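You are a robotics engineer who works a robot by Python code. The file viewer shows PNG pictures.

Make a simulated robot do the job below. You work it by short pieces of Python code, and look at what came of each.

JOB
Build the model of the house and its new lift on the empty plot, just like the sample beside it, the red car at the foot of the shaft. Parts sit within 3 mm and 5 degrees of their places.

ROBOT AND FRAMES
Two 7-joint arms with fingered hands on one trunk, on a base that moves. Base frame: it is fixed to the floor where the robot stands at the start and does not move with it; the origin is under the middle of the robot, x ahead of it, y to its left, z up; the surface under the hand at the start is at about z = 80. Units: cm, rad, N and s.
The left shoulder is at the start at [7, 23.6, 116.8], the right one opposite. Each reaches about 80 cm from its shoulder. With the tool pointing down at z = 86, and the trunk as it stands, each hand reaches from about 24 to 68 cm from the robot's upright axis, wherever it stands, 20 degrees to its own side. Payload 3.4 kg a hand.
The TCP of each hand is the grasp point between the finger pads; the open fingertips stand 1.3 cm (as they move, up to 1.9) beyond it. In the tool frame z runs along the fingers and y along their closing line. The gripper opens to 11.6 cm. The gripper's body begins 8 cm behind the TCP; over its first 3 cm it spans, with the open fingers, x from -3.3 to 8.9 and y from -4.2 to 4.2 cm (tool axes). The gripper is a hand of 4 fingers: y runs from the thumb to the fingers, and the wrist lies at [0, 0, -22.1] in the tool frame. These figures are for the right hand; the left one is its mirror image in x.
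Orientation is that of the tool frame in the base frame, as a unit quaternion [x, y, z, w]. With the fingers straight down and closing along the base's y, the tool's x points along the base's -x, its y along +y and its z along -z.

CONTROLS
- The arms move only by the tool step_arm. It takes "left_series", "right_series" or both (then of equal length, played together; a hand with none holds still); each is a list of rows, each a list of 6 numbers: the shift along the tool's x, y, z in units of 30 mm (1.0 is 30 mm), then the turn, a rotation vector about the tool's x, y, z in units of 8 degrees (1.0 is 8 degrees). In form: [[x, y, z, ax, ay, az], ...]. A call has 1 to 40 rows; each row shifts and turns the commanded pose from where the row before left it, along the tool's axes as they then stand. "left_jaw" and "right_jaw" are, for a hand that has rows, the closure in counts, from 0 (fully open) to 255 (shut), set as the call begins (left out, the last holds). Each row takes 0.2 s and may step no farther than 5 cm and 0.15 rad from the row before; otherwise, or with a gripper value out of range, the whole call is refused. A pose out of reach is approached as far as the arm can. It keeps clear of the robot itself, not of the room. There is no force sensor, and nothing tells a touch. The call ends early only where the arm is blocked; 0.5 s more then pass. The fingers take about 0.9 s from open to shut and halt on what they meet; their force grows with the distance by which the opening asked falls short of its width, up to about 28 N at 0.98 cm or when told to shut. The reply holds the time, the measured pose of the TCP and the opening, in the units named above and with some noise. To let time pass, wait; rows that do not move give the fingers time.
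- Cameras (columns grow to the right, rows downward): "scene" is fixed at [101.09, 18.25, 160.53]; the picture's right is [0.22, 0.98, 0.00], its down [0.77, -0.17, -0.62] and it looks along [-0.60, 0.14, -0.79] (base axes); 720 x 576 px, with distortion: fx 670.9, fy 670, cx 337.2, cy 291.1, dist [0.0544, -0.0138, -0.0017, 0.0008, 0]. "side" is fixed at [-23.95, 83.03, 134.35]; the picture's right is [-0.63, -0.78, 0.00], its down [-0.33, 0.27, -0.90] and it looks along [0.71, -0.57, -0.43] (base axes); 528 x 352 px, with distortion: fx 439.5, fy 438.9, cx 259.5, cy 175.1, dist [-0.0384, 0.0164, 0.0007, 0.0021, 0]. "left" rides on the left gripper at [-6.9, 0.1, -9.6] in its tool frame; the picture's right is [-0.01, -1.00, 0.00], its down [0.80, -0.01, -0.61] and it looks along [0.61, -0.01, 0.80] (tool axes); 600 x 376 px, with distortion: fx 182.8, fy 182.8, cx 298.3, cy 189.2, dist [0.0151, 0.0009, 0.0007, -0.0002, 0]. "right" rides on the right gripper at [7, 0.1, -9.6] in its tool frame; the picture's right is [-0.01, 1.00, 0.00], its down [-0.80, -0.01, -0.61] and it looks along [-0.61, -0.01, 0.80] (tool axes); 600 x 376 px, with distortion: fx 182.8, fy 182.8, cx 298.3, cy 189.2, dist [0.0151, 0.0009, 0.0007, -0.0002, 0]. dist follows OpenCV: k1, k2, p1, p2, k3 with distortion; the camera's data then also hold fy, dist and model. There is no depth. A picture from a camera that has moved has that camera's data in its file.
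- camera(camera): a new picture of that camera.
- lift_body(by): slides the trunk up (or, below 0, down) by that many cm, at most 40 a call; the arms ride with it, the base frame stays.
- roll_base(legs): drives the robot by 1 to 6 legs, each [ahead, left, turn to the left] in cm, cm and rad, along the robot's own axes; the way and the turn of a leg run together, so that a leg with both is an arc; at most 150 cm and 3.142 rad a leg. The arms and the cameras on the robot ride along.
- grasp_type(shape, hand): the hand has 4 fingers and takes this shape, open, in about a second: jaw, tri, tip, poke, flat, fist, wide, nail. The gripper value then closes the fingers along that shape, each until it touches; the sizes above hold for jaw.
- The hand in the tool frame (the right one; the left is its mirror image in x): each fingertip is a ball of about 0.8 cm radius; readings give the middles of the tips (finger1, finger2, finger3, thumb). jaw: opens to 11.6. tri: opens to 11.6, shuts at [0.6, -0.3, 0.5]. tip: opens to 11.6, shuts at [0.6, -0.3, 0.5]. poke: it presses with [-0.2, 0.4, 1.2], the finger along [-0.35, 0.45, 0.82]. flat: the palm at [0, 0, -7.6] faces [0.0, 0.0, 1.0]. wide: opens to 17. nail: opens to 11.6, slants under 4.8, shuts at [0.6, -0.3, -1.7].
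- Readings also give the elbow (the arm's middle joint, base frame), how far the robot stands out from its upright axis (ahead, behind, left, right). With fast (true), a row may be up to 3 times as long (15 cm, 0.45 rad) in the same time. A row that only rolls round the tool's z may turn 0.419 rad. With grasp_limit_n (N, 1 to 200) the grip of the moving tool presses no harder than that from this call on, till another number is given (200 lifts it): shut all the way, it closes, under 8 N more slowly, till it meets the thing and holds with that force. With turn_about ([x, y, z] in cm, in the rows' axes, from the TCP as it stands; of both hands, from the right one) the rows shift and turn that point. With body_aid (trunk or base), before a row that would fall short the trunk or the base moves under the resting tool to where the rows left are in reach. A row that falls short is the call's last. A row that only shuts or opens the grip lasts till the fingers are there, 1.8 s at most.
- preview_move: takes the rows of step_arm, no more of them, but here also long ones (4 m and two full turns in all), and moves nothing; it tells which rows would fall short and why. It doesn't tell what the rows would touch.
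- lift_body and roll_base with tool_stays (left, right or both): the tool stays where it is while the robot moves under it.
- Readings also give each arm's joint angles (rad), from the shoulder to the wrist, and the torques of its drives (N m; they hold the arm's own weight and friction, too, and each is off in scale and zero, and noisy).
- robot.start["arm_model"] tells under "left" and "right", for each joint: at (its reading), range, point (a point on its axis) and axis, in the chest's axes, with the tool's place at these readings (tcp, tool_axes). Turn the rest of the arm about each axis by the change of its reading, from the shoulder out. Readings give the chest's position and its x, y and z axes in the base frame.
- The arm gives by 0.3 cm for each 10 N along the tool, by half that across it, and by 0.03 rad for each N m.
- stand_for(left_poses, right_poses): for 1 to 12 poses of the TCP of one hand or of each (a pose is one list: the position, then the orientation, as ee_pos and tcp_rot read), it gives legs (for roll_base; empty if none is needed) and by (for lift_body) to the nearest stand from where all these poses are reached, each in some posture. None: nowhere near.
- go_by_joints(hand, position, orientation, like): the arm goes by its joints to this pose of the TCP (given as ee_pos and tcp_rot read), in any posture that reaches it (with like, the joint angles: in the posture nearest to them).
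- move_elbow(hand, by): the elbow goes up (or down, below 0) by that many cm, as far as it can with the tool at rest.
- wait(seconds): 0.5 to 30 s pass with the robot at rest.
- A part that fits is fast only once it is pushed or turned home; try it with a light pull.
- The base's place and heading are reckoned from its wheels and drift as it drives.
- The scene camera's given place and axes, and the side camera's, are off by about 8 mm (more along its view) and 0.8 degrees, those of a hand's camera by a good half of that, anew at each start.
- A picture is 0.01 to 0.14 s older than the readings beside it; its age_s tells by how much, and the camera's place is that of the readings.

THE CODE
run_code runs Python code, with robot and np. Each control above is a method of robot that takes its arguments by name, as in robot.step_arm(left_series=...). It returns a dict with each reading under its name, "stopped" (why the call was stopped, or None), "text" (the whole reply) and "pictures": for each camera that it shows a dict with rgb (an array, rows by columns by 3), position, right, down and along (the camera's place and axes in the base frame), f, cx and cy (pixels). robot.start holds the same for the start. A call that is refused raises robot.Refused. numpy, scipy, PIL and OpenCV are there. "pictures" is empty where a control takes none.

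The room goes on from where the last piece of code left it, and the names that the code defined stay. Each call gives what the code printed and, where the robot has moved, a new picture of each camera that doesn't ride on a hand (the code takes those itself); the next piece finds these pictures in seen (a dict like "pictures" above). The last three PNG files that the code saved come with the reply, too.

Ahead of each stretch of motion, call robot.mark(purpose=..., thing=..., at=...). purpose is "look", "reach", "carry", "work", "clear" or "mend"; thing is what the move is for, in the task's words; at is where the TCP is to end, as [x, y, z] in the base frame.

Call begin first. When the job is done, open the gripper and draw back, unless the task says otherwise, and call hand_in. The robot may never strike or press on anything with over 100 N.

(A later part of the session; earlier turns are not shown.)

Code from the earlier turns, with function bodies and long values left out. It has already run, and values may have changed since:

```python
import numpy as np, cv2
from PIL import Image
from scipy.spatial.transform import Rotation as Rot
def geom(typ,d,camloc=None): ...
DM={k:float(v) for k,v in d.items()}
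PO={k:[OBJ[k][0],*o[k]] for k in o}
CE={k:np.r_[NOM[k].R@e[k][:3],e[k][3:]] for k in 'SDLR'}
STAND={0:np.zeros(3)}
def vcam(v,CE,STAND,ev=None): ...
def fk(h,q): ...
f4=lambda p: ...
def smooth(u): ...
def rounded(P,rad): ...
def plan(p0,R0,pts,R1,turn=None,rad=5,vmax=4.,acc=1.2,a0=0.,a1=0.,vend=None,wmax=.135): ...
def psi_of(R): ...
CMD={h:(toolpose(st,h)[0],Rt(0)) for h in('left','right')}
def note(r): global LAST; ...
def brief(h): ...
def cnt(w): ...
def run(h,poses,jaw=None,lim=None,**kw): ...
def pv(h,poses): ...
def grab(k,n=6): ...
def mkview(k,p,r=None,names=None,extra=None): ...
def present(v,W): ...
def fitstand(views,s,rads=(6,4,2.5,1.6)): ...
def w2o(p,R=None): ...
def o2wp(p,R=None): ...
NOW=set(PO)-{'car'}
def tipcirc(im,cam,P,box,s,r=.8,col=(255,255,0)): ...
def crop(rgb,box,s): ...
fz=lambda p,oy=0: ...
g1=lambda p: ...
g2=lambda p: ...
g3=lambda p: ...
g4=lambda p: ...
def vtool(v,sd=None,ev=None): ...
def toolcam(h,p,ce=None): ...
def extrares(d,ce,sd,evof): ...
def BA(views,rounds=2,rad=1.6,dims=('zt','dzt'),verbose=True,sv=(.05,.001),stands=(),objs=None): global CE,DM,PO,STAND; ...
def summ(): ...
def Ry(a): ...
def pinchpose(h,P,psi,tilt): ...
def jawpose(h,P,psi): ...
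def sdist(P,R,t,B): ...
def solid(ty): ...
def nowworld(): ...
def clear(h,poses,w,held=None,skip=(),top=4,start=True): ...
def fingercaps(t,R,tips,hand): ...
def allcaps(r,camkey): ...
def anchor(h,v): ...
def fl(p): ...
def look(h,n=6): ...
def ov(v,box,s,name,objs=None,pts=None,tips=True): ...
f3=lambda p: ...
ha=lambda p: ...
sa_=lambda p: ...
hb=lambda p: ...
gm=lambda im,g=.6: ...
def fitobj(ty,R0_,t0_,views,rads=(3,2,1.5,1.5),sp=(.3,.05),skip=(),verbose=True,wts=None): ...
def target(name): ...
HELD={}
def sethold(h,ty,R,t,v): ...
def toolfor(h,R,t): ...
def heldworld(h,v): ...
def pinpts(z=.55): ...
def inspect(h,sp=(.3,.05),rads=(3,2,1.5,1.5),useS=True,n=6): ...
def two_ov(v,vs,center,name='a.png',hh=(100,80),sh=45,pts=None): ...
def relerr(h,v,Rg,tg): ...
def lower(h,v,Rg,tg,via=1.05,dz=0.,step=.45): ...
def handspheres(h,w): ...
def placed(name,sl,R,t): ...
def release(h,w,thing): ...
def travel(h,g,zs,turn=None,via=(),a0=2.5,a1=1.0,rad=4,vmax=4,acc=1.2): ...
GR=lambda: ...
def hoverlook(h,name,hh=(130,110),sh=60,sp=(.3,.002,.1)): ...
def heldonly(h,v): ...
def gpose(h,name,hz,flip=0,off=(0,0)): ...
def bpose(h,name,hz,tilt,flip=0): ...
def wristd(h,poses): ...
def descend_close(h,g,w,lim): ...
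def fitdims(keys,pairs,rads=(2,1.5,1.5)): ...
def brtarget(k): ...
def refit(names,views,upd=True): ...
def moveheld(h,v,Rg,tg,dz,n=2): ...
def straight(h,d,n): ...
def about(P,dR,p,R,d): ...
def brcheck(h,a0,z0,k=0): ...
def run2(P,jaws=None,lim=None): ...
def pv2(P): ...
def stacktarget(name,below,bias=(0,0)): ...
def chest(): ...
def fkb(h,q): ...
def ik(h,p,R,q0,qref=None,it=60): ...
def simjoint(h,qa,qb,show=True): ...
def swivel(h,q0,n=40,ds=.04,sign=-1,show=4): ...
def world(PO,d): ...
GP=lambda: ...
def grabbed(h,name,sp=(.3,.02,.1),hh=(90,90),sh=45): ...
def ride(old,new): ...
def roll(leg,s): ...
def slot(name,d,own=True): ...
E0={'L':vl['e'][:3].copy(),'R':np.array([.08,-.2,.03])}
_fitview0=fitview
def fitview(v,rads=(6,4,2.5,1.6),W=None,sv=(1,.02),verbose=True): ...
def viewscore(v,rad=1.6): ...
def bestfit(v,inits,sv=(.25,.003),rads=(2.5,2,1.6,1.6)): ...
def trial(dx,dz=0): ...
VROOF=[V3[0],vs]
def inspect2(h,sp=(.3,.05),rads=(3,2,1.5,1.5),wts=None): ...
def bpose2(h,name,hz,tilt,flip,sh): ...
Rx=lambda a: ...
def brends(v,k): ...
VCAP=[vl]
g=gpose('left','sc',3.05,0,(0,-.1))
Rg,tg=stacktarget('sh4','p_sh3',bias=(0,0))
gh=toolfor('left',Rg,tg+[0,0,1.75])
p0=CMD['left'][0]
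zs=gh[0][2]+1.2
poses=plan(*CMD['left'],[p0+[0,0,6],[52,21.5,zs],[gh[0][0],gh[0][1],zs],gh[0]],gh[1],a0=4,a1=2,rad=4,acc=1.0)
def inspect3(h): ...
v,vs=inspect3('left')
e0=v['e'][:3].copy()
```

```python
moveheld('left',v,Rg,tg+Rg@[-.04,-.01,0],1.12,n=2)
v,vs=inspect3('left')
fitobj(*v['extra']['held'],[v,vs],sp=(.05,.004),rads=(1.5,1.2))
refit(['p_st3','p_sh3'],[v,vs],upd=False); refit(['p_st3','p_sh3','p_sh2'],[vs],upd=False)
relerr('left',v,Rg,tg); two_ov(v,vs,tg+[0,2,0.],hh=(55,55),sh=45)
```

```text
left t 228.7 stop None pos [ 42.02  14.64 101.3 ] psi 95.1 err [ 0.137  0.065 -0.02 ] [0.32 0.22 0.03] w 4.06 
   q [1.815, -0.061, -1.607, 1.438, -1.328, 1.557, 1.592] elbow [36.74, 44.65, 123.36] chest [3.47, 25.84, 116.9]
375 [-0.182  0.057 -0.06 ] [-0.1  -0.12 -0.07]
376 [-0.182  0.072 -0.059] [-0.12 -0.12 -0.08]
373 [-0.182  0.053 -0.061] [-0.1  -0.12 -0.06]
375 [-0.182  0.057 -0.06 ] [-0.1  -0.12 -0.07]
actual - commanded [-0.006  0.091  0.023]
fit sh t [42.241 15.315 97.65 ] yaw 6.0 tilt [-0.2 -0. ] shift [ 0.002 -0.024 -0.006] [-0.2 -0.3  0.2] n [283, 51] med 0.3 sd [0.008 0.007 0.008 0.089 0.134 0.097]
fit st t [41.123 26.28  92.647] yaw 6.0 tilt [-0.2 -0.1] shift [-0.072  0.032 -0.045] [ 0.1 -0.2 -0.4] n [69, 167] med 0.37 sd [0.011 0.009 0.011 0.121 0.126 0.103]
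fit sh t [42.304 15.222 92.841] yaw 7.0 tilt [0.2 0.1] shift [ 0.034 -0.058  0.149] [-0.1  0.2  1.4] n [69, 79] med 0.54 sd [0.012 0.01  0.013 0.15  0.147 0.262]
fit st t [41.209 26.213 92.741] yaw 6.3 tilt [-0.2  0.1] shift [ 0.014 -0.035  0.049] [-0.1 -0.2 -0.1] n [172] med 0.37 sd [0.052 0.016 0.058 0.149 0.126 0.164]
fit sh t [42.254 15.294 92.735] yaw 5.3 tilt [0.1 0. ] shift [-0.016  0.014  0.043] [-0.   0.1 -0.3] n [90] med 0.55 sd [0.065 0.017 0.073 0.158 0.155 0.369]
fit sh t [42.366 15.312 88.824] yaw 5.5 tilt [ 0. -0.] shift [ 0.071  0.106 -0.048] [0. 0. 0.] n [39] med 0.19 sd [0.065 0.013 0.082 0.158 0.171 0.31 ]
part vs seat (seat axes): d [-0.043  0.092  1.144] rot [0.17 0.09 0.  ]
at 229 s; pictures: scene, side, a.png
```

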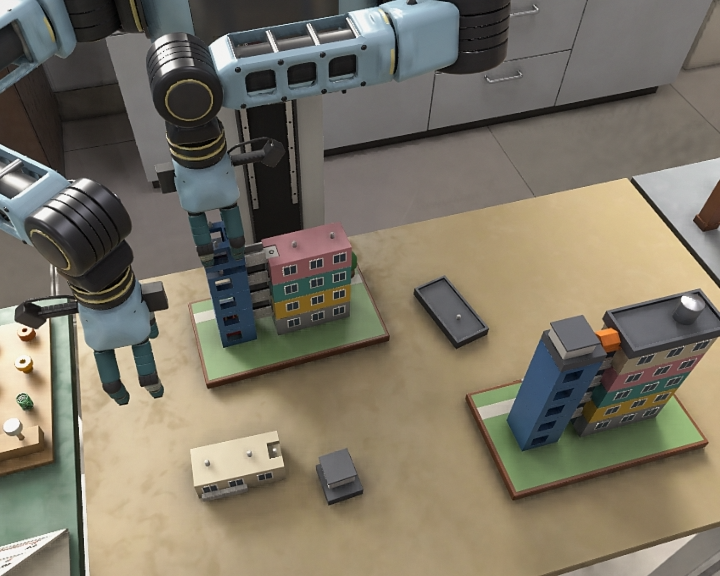

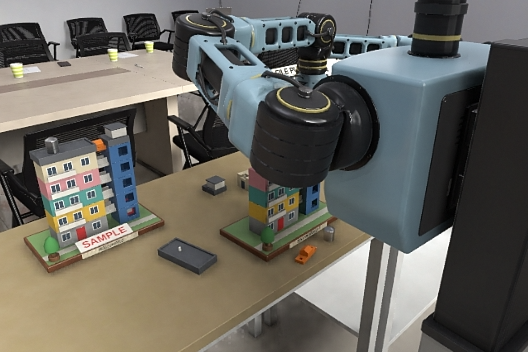

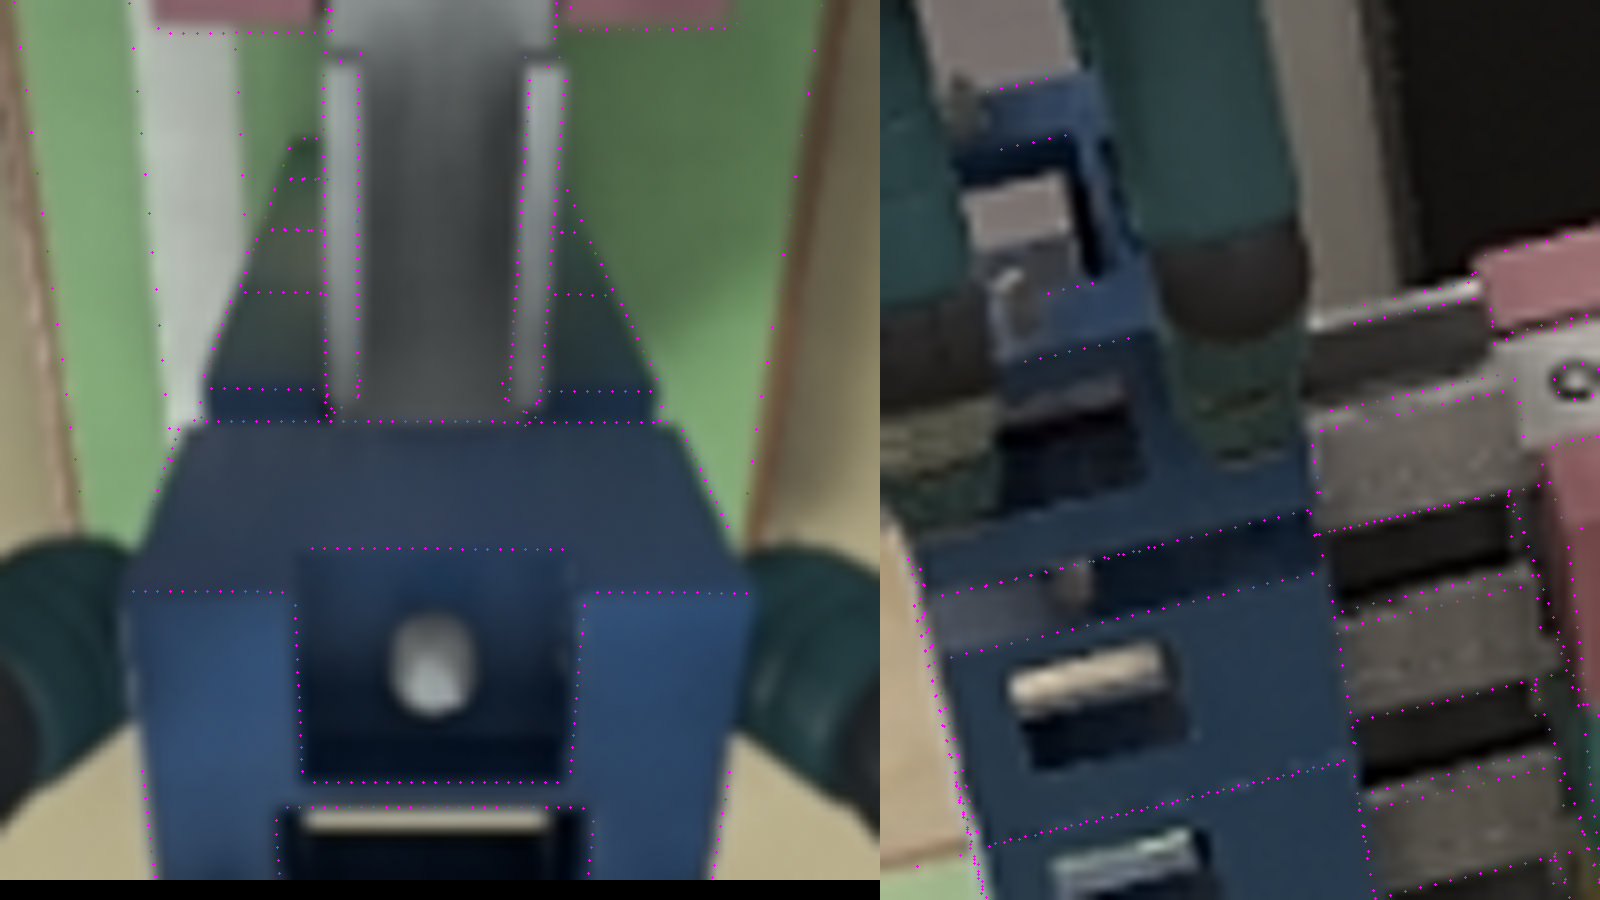

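```python
p,R=CMD['left']; d=Rg@[0,-.03,0]
run('left',[(p+d+[0,0,-.15],R),(p+d+[0,0,-.5],R),(p+d+[0,0,-.9],R),(p+d+[0,0,-1.22],R)])
v,vs=inspect3('left')
R_,t_=fitobj(*v['extra']['held'],[v,vs],sp=(.05,.004),rads=(1.5,1.2))
refit(['p_st3'],[v,vs],upd=False)
relerr('left',v,Rg,tg); two_ov(v,vs,tg+[0,2,0.],hh=(55,55),sh=45)
```

```text
left t 229.8 stop None pos [ 42.03  14.38 100.13] psi 95.1 err [ 0.144 -0.165  0.03 ] [0.25 0.13 0.03] w 4.06 
   q [1.798, -0.063, -1.625, 1.445, -1.344, 1.536, 1.597] elbow [36.7, 44.56, 123.05] chest [3.46, 25.84, 116.9]
377 [-0.217  0.008  0.026] [-0.16 -0.16 -0.05]
377 [-0.218  0.009  0.025] [-0.16 -0.16 -0.05]
374 [-0.217 -0.038  0.022] [-0.09 -0.17 -0.02]
377 [-0.218  0.008  0.026] [-0.16 -0.16 -0.05]
actual - commanded [-0.016  0.085  0.088]
fit sh t [42.247 15.269 96.463] yaw 6.0 tilt [-0.3 -0.1] shift [ 0.009 -0.03  -0.037] [ 0.  -0.3  0.2] n [275, 38] med 0.43 sd [0.009 0.008 0.008 0.095 0.135 0.099]
fit st t [41.1   26.283 92.635] yaw 6.1 tilt [-0.1  0.1] shift [-0.095  0.035 -0.057] [-0.1 -0.1 -0.3] n [82, 127] med 0.37 sd [0.011 0.009 0.012 0.124 0.132 0.102]
part vs seat (seat axes): d [-0.049  0.052 -0.012] rot [0.09 0.01 0.03]
at 230 s; pictures: scene, side, a.png
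```

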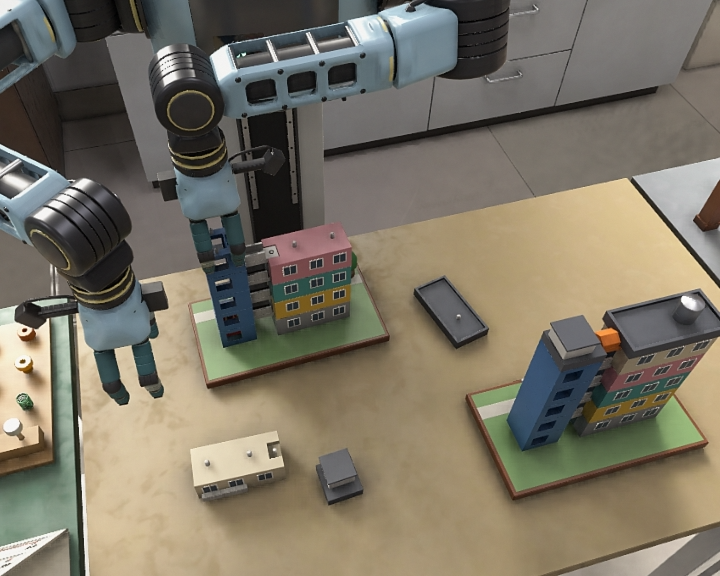

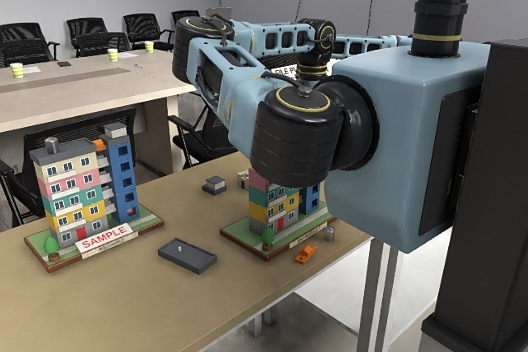

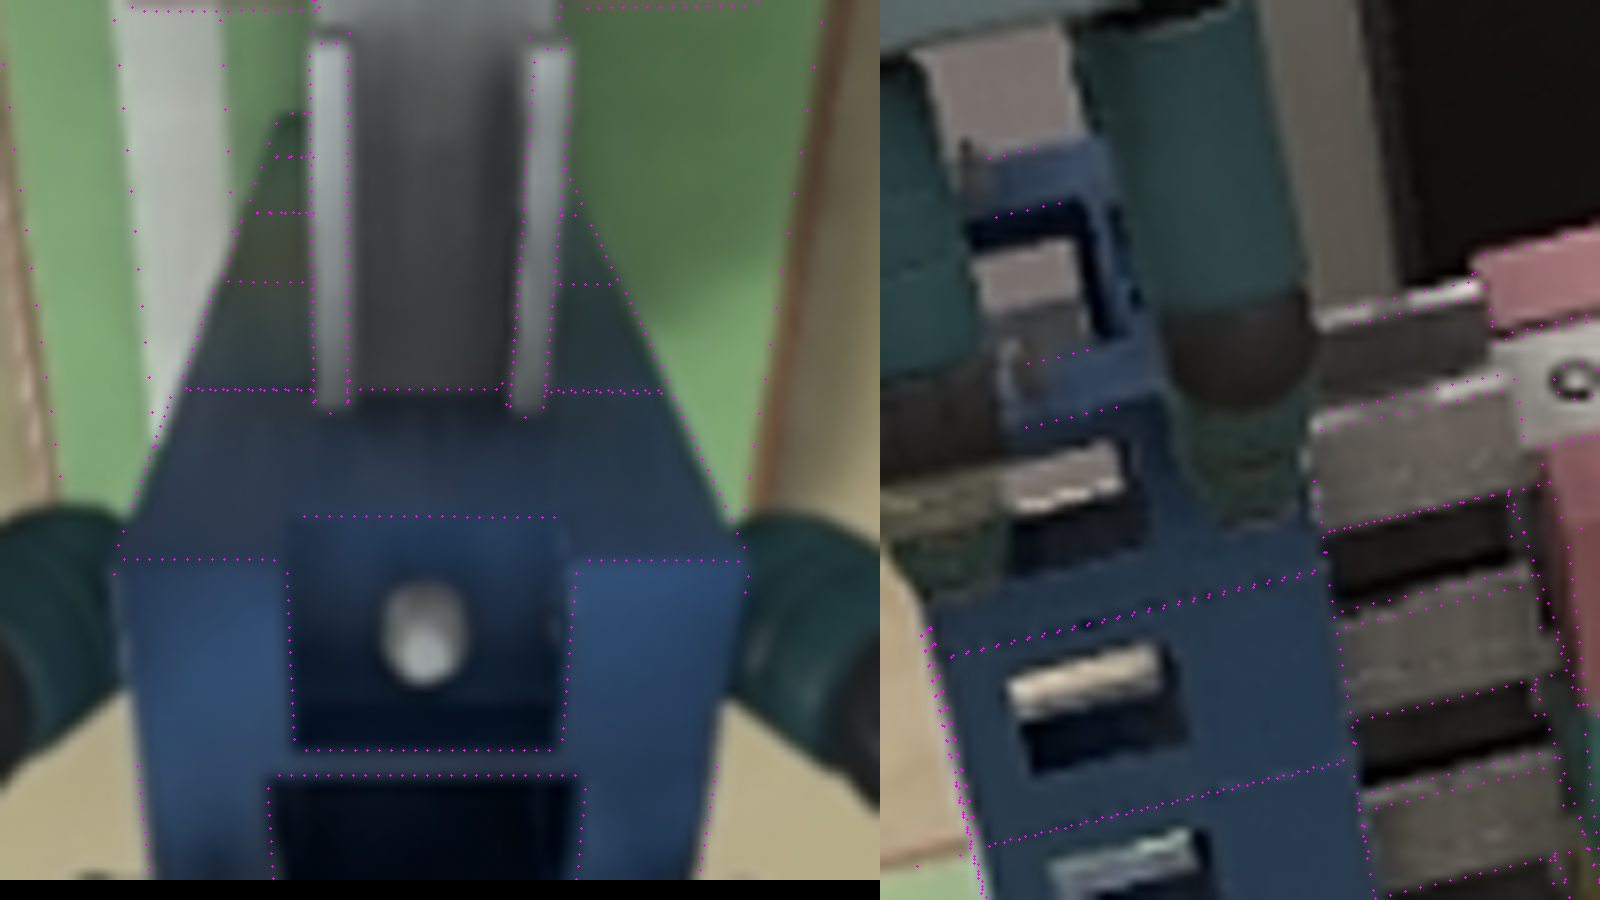

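```python
placed('p_sh4','sh4',R_,t_); anchor('left',v)
release('left',6.6,'blue shaft piece')
print({k:round(DM[k],3) for k in ['FW','FL','FH','FT']},PO['roof']); DM1=dict(DM); PO1={k:list(q) for k,q in PO.items()}
print(np.array(geom('roof',DM)[0]).round(2).tolist())
for i,q in enumerate(VROOF): print(i,q['k'],q['stand'])
fitdims(['FW','FL','FH','FT'],[(VROOF[0],'roof'),(VROOF[2],'roof'),(VROOF[3],'roof'),(VROOF[1],'roof')],rads=(4,3,2,1.5,1.5)); print(PO['roof'])
a=ov(VROOF[2],(0,0,260,180),5,None); b=ov(VROOF[0],(140,90,300,190),5,None); u=vcam(VROOF[1],CE,STAND).proj([44.5,47,80])[0]; c=ov(VROOF[1],(u[0]-45,u[1]-45,u[0]+45,u[1]+45),10,None)
Image.fromarray(a).save('a.png'); Image.fromarray(np.hstack([np.pad(b,((0,400),(0,0),(0,0))),c])).save('b.png')
```

```text
left t 230.9 stop None pos [ 42.    14.39 100.09] psi 95.1 err [ 0.13  -0.241 -0.097] [ 0.24  0.2  -0.  ] w 6.64 
   q [1.796, -0.063, -1.625, 1.447, -1.344, 1.536, 1.597] elbow [36.7, 44.56, 123.05] chest [3.46, 25.84, 116.9]
{'FW': np.float64(5.403), 'FL': np.float64(11.578), 'FH': np.float64(1.478), 'FT': 0.35} ['roof', np.float64(44.55245343651616), np.float64(47.06117663305315), np.float64(-1.2826602227305202)]
[[[-2.7, -5.79, 1.48], [2.7, -5.79, 1.48]], [[-2.7, -5.79, 0.0], [2.7, -5.79, 0.0]], [[-2.7, -5.79, 0.0], [-2.7, -5.79, 1.48]], [[2.7, -5.79, 1.48], [2.7, 5.79, 1.48]], [[2.7, -5.79, 0.0], [2.7, 5.79, 0.0]], [[2.7, -5.79, 0.0], [2.7, -5.79, 1.48]], [[2.7, 5.79, 1.48], [-2.7, 5.79, 1.48]], [[2.7, 5.79, 0.0], [-2.7, 5.79, 0.0]], [[2.7, 5.79, 0.0], [2.7, 5.79, 1.48]], [[-2.7, 5.79, 1.48], [-2.7, -5.79, 1.48]], [[-2.7, 5.79, 0.0], [-2.7, -5.79, 0.0]], [[-2.7, 5.79, 0.0], [-2.7, 5.79, 1.48]], [[-2.35, -5.44, 1.48], [2.35, -5.44, 1.48]], [[2.35, -5.44, 1.48], [2.35, 5.44, 1.48]], [[2.35, 5.44, 1.48],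 [-2.35, 5.44, 1.48]], [[-2.35, 5.44, 1.48], [-2.35, -5.44, 1.48]]]
0 L 3
1 S 3
2 L 3
3 L 3
{'FW': 5.444, 'FL': 11.578, 'FH': 1.568, 'FT': 0.371}
['roof', np.float64(44.5121134557354), np.float64(47.05240756725921), np.float64(-1.2821891037901474)]
at 231 s; pictures: scene, side, a.png, b.png
```

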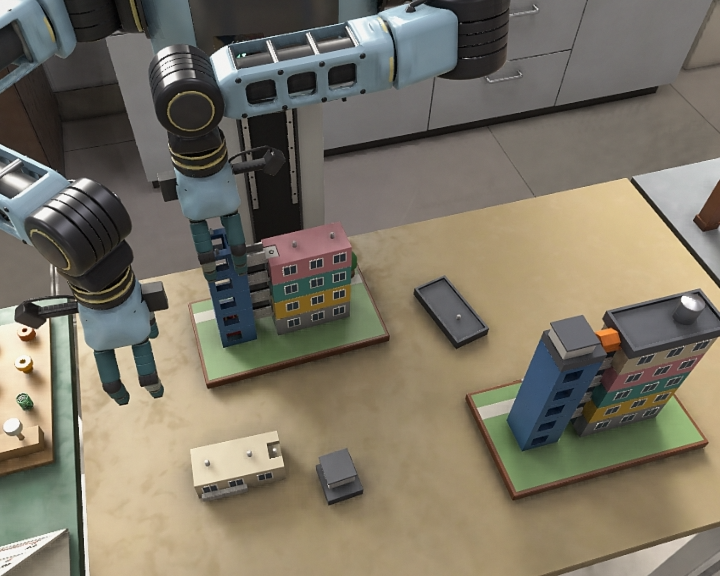

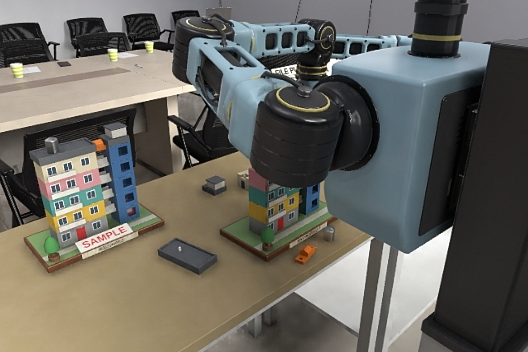

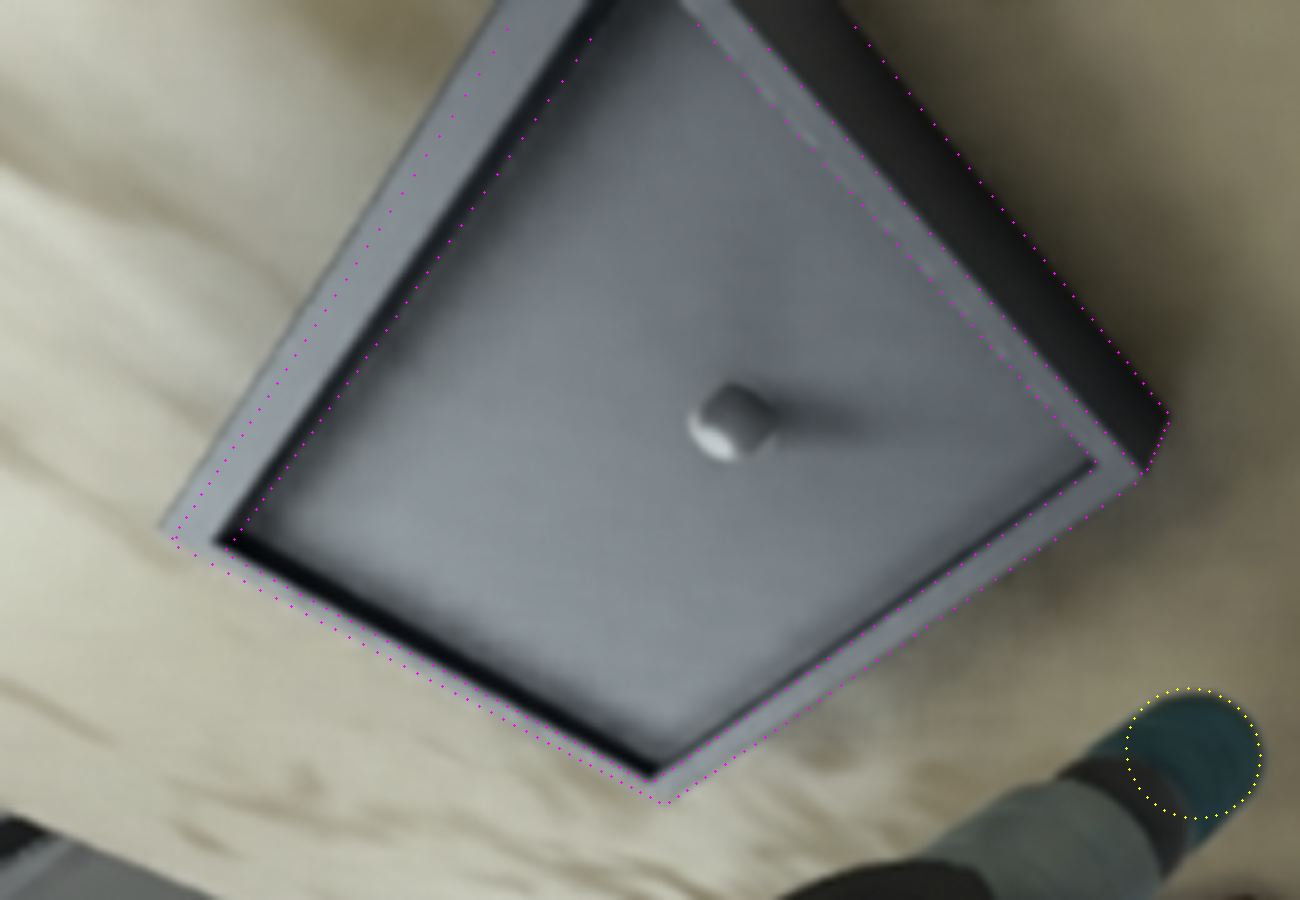

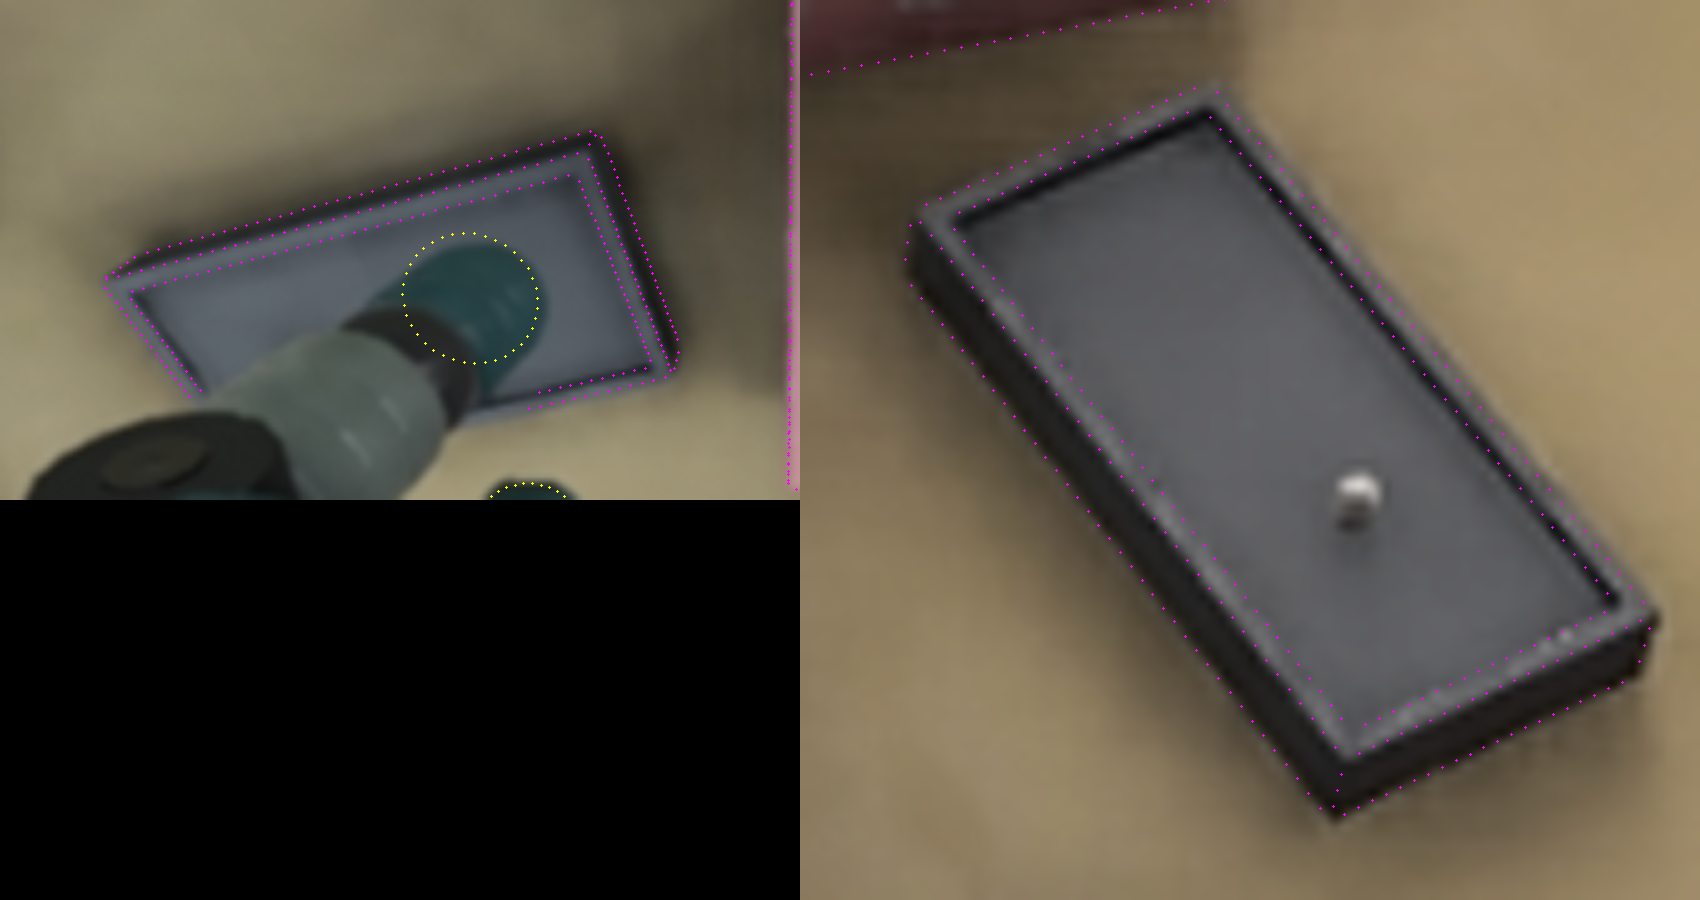

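```python
DM.update(FW=5.6,FL=11.5,FH=1.5,FT=.4); PO['roof'][1:4]=[44.56,47.04,np.radians(-73.5)]
gr=gpose('left','roof',1.2,0); ghr=(gr[0]+[0,0,5.5],gr[1]); p0=CMD['left'][0]
pl=plan(*CMD['left'],[p0+[0,0,4.6],[44,37,p0[2]+3.0],ghr[0]+[0,-.5,5],ghr[0]],ghr[1],a0=4,a1=1,rad=4)
wristd('left',pl+[gr]); clear('left',pl+[gr],7.4,top=8); pv('left',pl+plan(*ghr,[gr[0]],gr[1],acc=.9)); print(np.array([np.r_[p,psi_of(R)] for p,R in pl]).round(1))
```

```text
wrist distance 34.5 .. 47.5
clear [('table', (0.22, 19)), ('roof', (0.9, 19)), ('p_sh4', (1.38, 0)), ('p_sh3', (2.92, 0)), ('p_br3', (3.49, 0)), ('p_st3', (4.57, 12)), ('plot', (4.79, 19)), ('p_sh2', (6.12, 0))] of 20
preview 24 rows: every row is in reach
[[ 41.9  14.6 101.   95.1]
 [ 41.9  14.9 102.9  95.1]
 [ 42.1  17.3 104.5  94.2]
 [ 42.4  20.2 104.4  89.4]
 [ 42.6  22.7 104.2  83.6]
 [ 42.9  25.3 104.   77.9]
 [ 43.1  27.8 103.8  72.1]
 [ 43.4  30.3 103.7  66.3]
 [ 43.6  32.8 103.5  60.6]
 [ 43.8  35.3 103.   54.8]
 [ 44.   37.6 101.9  49. ]
 [ 44.1  39.4 100.2  43.3]
 [ 44.2  41.   98.2  37.5]
 [ 44.3  42.6  96.2  31.7]
 [ 44.3  44.1  94.2  26. ]
 [ 44.4  45.4  92.   20.3]
 [ 44.4  46.1  89.7  16.8]
 [ 44.4  46.4  87.8  16.1]
 [ 44.4  46.5  87.   16.1]]
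at 231 s; pictures: scene, side
```

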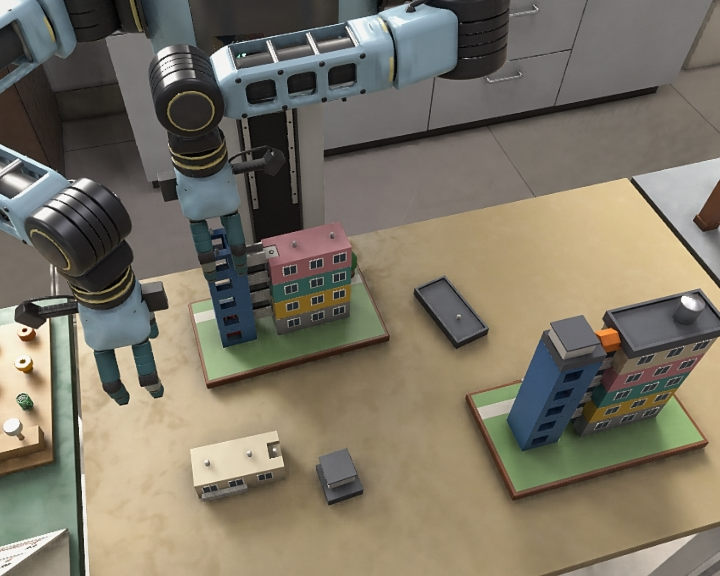

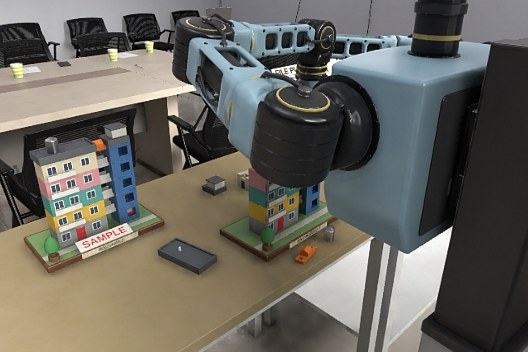

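```python
robot.mark(purpose='clear',thing='blue shaft piece',at=fl(ghr[0]))
run('left',pl,jaw=cnt(7.4))
vl=look('left',8); fitview(vl,rads=(3,2,1.6,1.6),sv=(.25,.003)); vs=mkview('S',grab('S',8),names=set(NOW)); VROOF.append(vl)
refit(['p_st3','p_sh4','p_br3','cream'],[vs],upd=False)
ov(vl,(0,0,600,376),3,'a.png')
u=vcam(vl,CE,STAND).proj([44.5,47,80.5])[0]; print(u); ov(vl,(u[0]-70,u[1]-85,u[0]+70,u[1]+65),7,'b.png')
```

```text
left t 235.7 stop None pos [44.51 46.48 86.85] psi 16.2 err [ 0.097 -0.008 -0.165] [-0.34 -0.05  0.15] w 7.42 
   q [1.487, 1.019, -1.728, 2.054, -1.719, 1.381, -0.227] elbow [27.38, 71.03, 114.89] chest [3.47, 25.92, 116.88]
view L e [-0.094 -0.077 -0.019] [0.13 0.2  0.06] med px 0.24 n 330
fit st t [41.224 26.205 92.754] yaw 6.2 tilt [-0.2  0.1] shift [ 0.029 -0.043  0.062] [-0.1 -0.2 -0.2] n [173] med 0.34 sd [0.052 0.015 0.057 0.146 0.124 0.156]
fit sh t [42.272 15.255 96.487] yaw 6.0 tilt [-0.1 -0.2] shift [ 0.024 -0.015 -0.025] [ 0.2 -0.1 -0. ] n [174] med 0.37 sd [0.063 0.009 0.065 0.131 0.138 0.178]
fit br t [41.88  19.24  95.694] yaw 5.2 tilt [-0. -0.] shift [-0.005 -0.055  0.002] [ 0.  -0.   0.4] n [48] med 0.48 sd [0.067 0.016 0.075 0.169 0.17  0.526]
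fit st t [63.003 13.107 79.579] yaw -178.5 tilt [-0.  0.] shift [-0.017  0.002 -0.053] [-0. -0. -0.] n [173] med 0.27 sd [0.032 0.012 0.061 0.157 0.142 0.112]
[300.635 145.447]
at 236 s; pictures: scene, side, a.png, b.png
```

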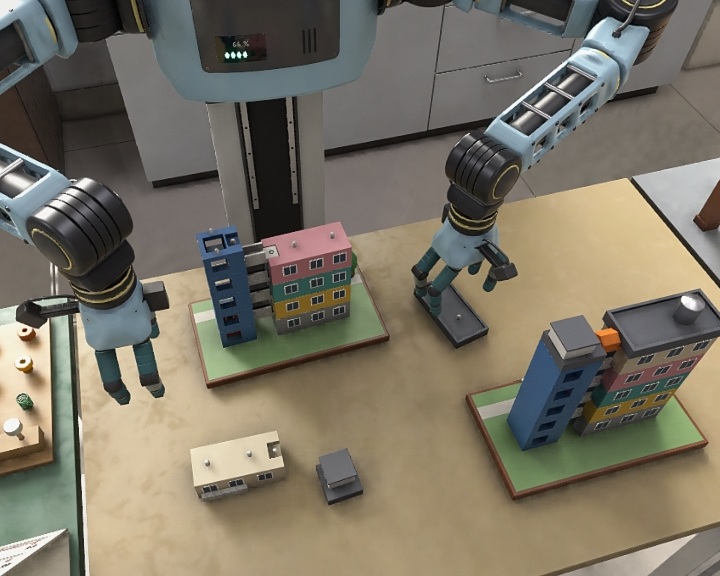

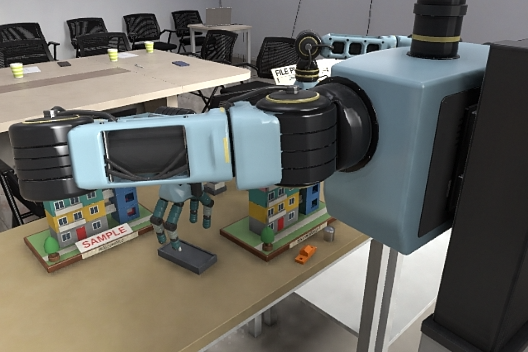

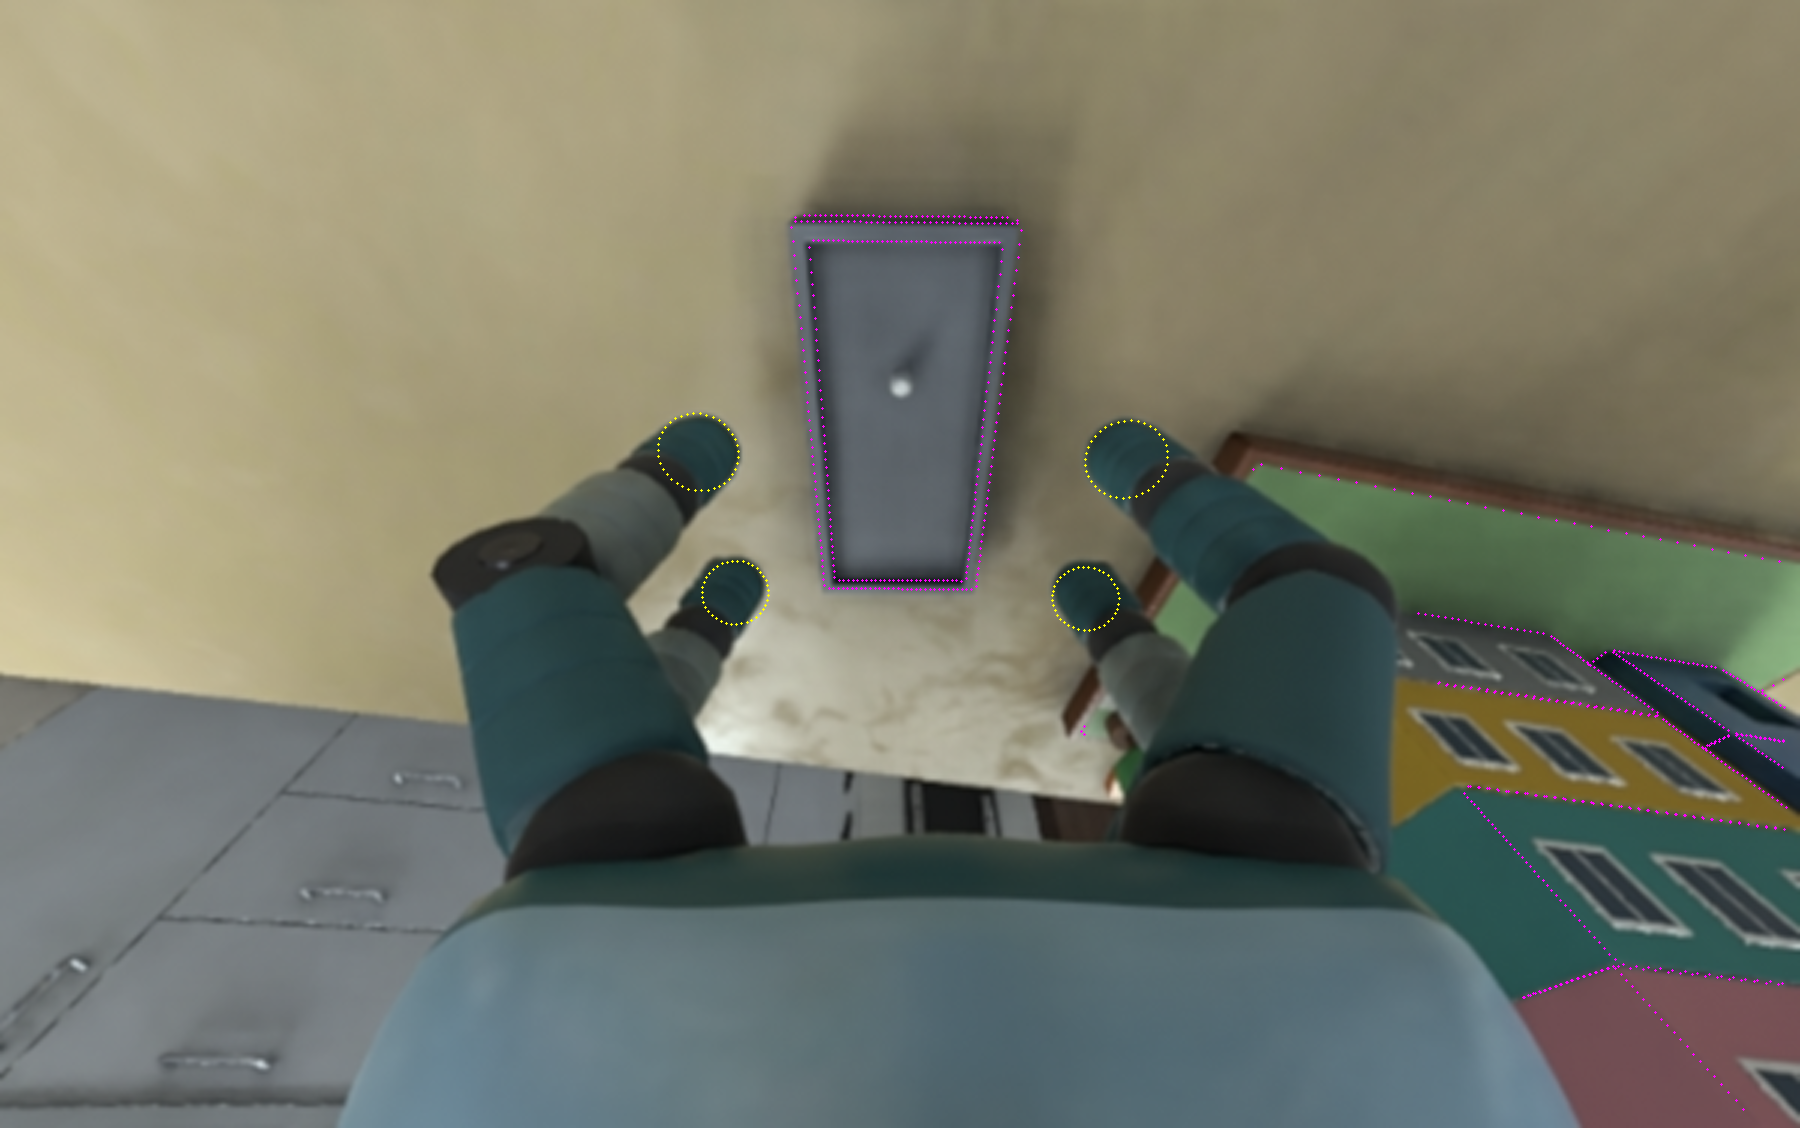

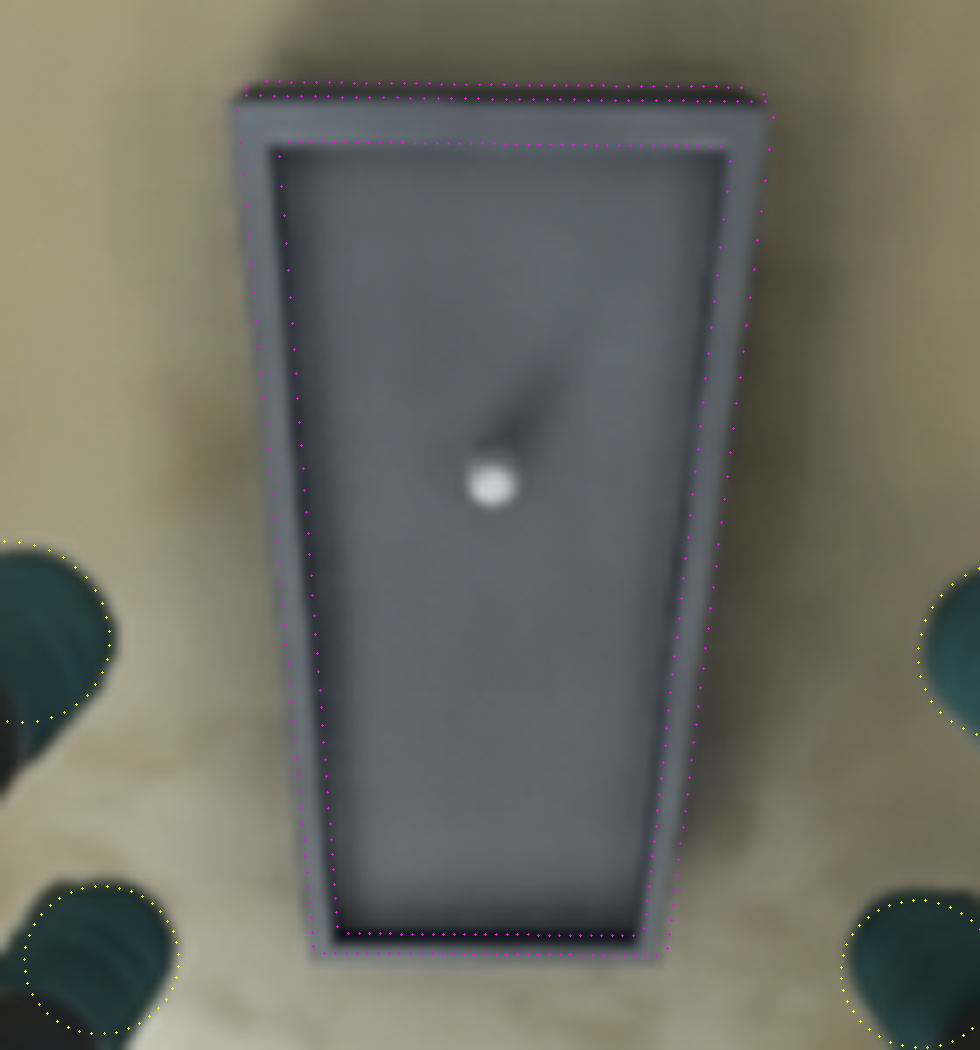

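```python
VROOFH=vl; PO['p_sh4'][1:4]=[42.262,15.26,np.radians(6.0)]; PO['p_st3'][1:4]=[41.18,26.235,np.radians(6.2)]; PO['p_br3'][1:4]=[41.87,19.27,np.radians(5.0)]
vr=look('right'); fitview(vr,rads=(3,2,1.6,1.6),sv=(.25,.003)); anchor('right',vr)
g=gpose('right','cream',2.9,-180); print(g[0],psi_of(g[1]),CMD['right'][0])
poses=plan(*CMD['right'],[g[0]+[-.3,-.3,6],g[0]],g[1],acc=.9,rad=4)
wristd('right',poses); clear('right',poses,7,top=5); pv('right',poses); print(np.array([p for p,R in poses]).round(1))
```

```text
view R e [-0.043  0.011 -0.046] [0.15 0.3  0.01] med px 0.17 n 258
[62.614 12.413 83.215] 91.06604367593329 [54.31   3.373 95.926]
wrist distance 44.6 .. 54.6
clear [('cream', (0.97, 7)), ('table', (1.9, 8)), ('cap', (7.12, 8)), ('p_sh4', (7.4, 1)), ('p_sh3', (7.66, 2))] of 9
preview 9 rows: every row is in reach
[[54.7  3.8 95.6]
 [55.6  4.7 94.9]
 [56.9  6.2 93.7]
 [58.8  8.3 92.2]
 [60.9 10.6 90.2]
 [62.2 11.9 87.6]
 [62.5 12.3 85.3]
 [62.6 12.4 83.9]
 [62.6 12.4 83.2]]
at 236 s; pictures: scene, side
```

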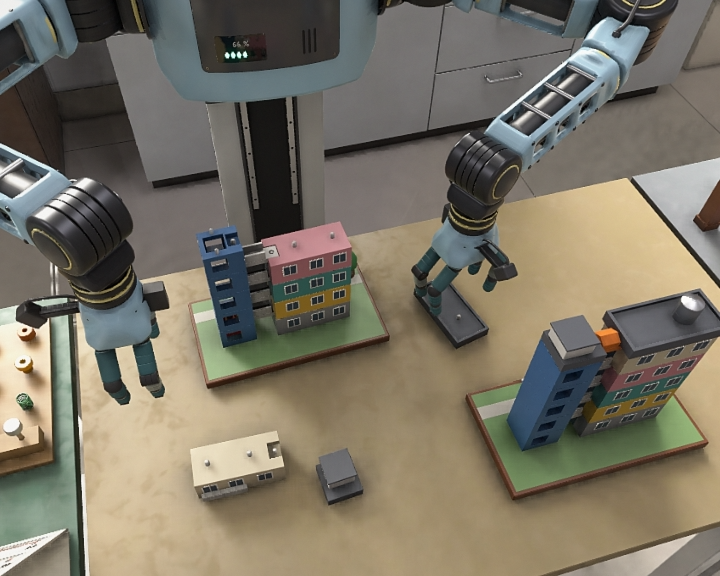

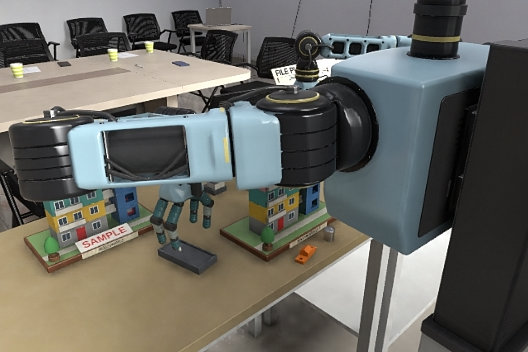

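```python
robot.mark(purpose='reach',thing='cream storey',at=fl(g[0]))
run('right',poses,jaw=cnt(7)); r=run('right',[CMD['right']],jaw=255,lim=16); print(r['right_fingertips'])
v,vs=grabbed('right','cream',hh=(110,110),sh=60); VCAP.append(v)
print(HELD['right'][2],np.degrees(Rot.from_matrix(HELD['right'][1]).as_euler('xyz')).round(1))
Rg,tg=stacktarget('st4','p_st3',bias=(0,.04))
gh=toolfor('right',Rg,tg+[0,0,1.85]); p0=CMD['right'][0]; zs=gh[0][2]+1.2; print(gh[0],psi_of(gh[1]))
turn=(psi_of(gh[1])-psi_of(CMD['right'][1]))%360; print(turn)
poses=plan(*CMD['right'],[p0+[0,0,5],[55,23.5,zs-1],[47,26.2,zs],[gh[0][0],gh[0][1],zs],gh[0]],gh[1],turn=turn,a0=3,a1=4,rad=4,acc=1.0)
wristd('right',poses); clear('right',poses,5,held=HELD['right'],start=False,top=10); pv('right',poses+[toolfor('right',Rg,tg)])
print(np.array([np.r_[p,psi_of(R)] for p,R in poses]).round(1))
```

```text
right t 238.8 stop None pos [62.77 12.48 83.19] psi 91.5 err [ 0.156  0.067 -0.025] [ 0.   -0.16  0.39] w 6.9 
   q [1.367, 0.276, -1.588, 0.897, -1.684, 1.389, 0.599] elbow [36.59, -2.71, 111.5] chest [3.64, 26.08, 116.83]
right t 240.4 stop None pos [62.78 12.48 83.15] psi 91.5 err [ 0.166  0.067 -0.065] [ 0.   -0.16  0.39] w 4.52 
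   q [1.367, 0.276, -1.588, 0.897, -1.684, 1.389, 0.599] elbow [36.59, -2.71, 111.5] chest [3.66, 26.07, 116.83]
[[1.93, 3.07, 0.41], [-1.9, 3.01, 0.41], [-1.85, -3.04, 0.38], [1.85, -2.91, 0.36]]
view R e [-0.089  0.085 -0.068] [ 0.03  0.05 -0.07] med px 0.18 n 635
fit st t [63.046 13.191 79.584] yaw -178.6 tilt [-0.4 -0.5] shift [ 0.027  0.086 -0.048] [ 0.5 -0.4 -0.1] n [213, 103] med 0.49 sd [0.011 0.004 0.007 0.065 0.19  0.047]
[-0.112  0.058  3.573] [179.3  -0.5  90.4]
below is off by [0.003 0.058] yaw 0.40
[ 40.778  25.752 101.936] -84.17566953852578
184.46018916192023
wrist distance 38.7 .. 54.3
clear [('p_br3/part', (0.74, 29)), ('p_st3/part', (1.02, 29)), ('table/part', (1.45, 0)), ('p_sh4/part', (2.86, 26)), ('table', (3.35, 0)), ('p_sh3/part', (3.52, 29)), ('cap/part', (3.79, 2)), ('p_st3', (3.81, 29)), ('p_br2/part', (4.56, 29)), ('p_st2/part', (4.84, 29))] of 31
preview 32 rows: every row is in reach
[[  62.7   12.4   83.9   91.4]
 [  62.7   12.5   85.6   91.4]
 [  62.4   12.9   87.6   93.8]
 [  62.    13.4   89.   100.2]
 [  61.6   13.9   90.   107.5]
 [  61.2   14.5   90.8  114.9]
 [  60.8   15.2   91.6  122.2]
 [  60.3   15.8   92.5  129.6]
 [  59.9   16.5   93.3  136.9]
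 [  59.4   17.1   94.1  144.2]
 [  59.    17.7   94.9  151.6]
 [  58.6   18.4   95.7  158.9]
 [  58.1   19.    96.5  166.3]
 [  57.7   19.7   97.3  173.6]
 [  57.2   20.3   98.1 -179. ]
 [  56.8   20.9   98.9 -171.7]
 [  56.3   21.6   99.7 -164.3]
 [  55.8   22.2  100.4 -157. ]
 [  55.1   22.8  101.1 -149.7]
 [  54.3   23.4  101.6 -142.3]
 [  53.4   23.9  102.1 -135. ]
 [  52.4   24.3  102.4 -127.6]
 [  51.4   24.7  102.6 -120.3]
 [  50.3   25.1  102.7 -112.9]
 [  49.2   25.4  102.8 -105.6]
 [  48.1   25.6  102.9  -98.3]
 [  46.9   25.9  103.   -91. ]
 [  45.1   26.   103.1  -85. ]
 [  42.5   25.9  103.1  -84.2]
 [  41.    25.8  102.6  -84.2]
 [  40.8   25.8  101.9  -84.2]]
at 240 s; pictures: scene, side, b.png
```

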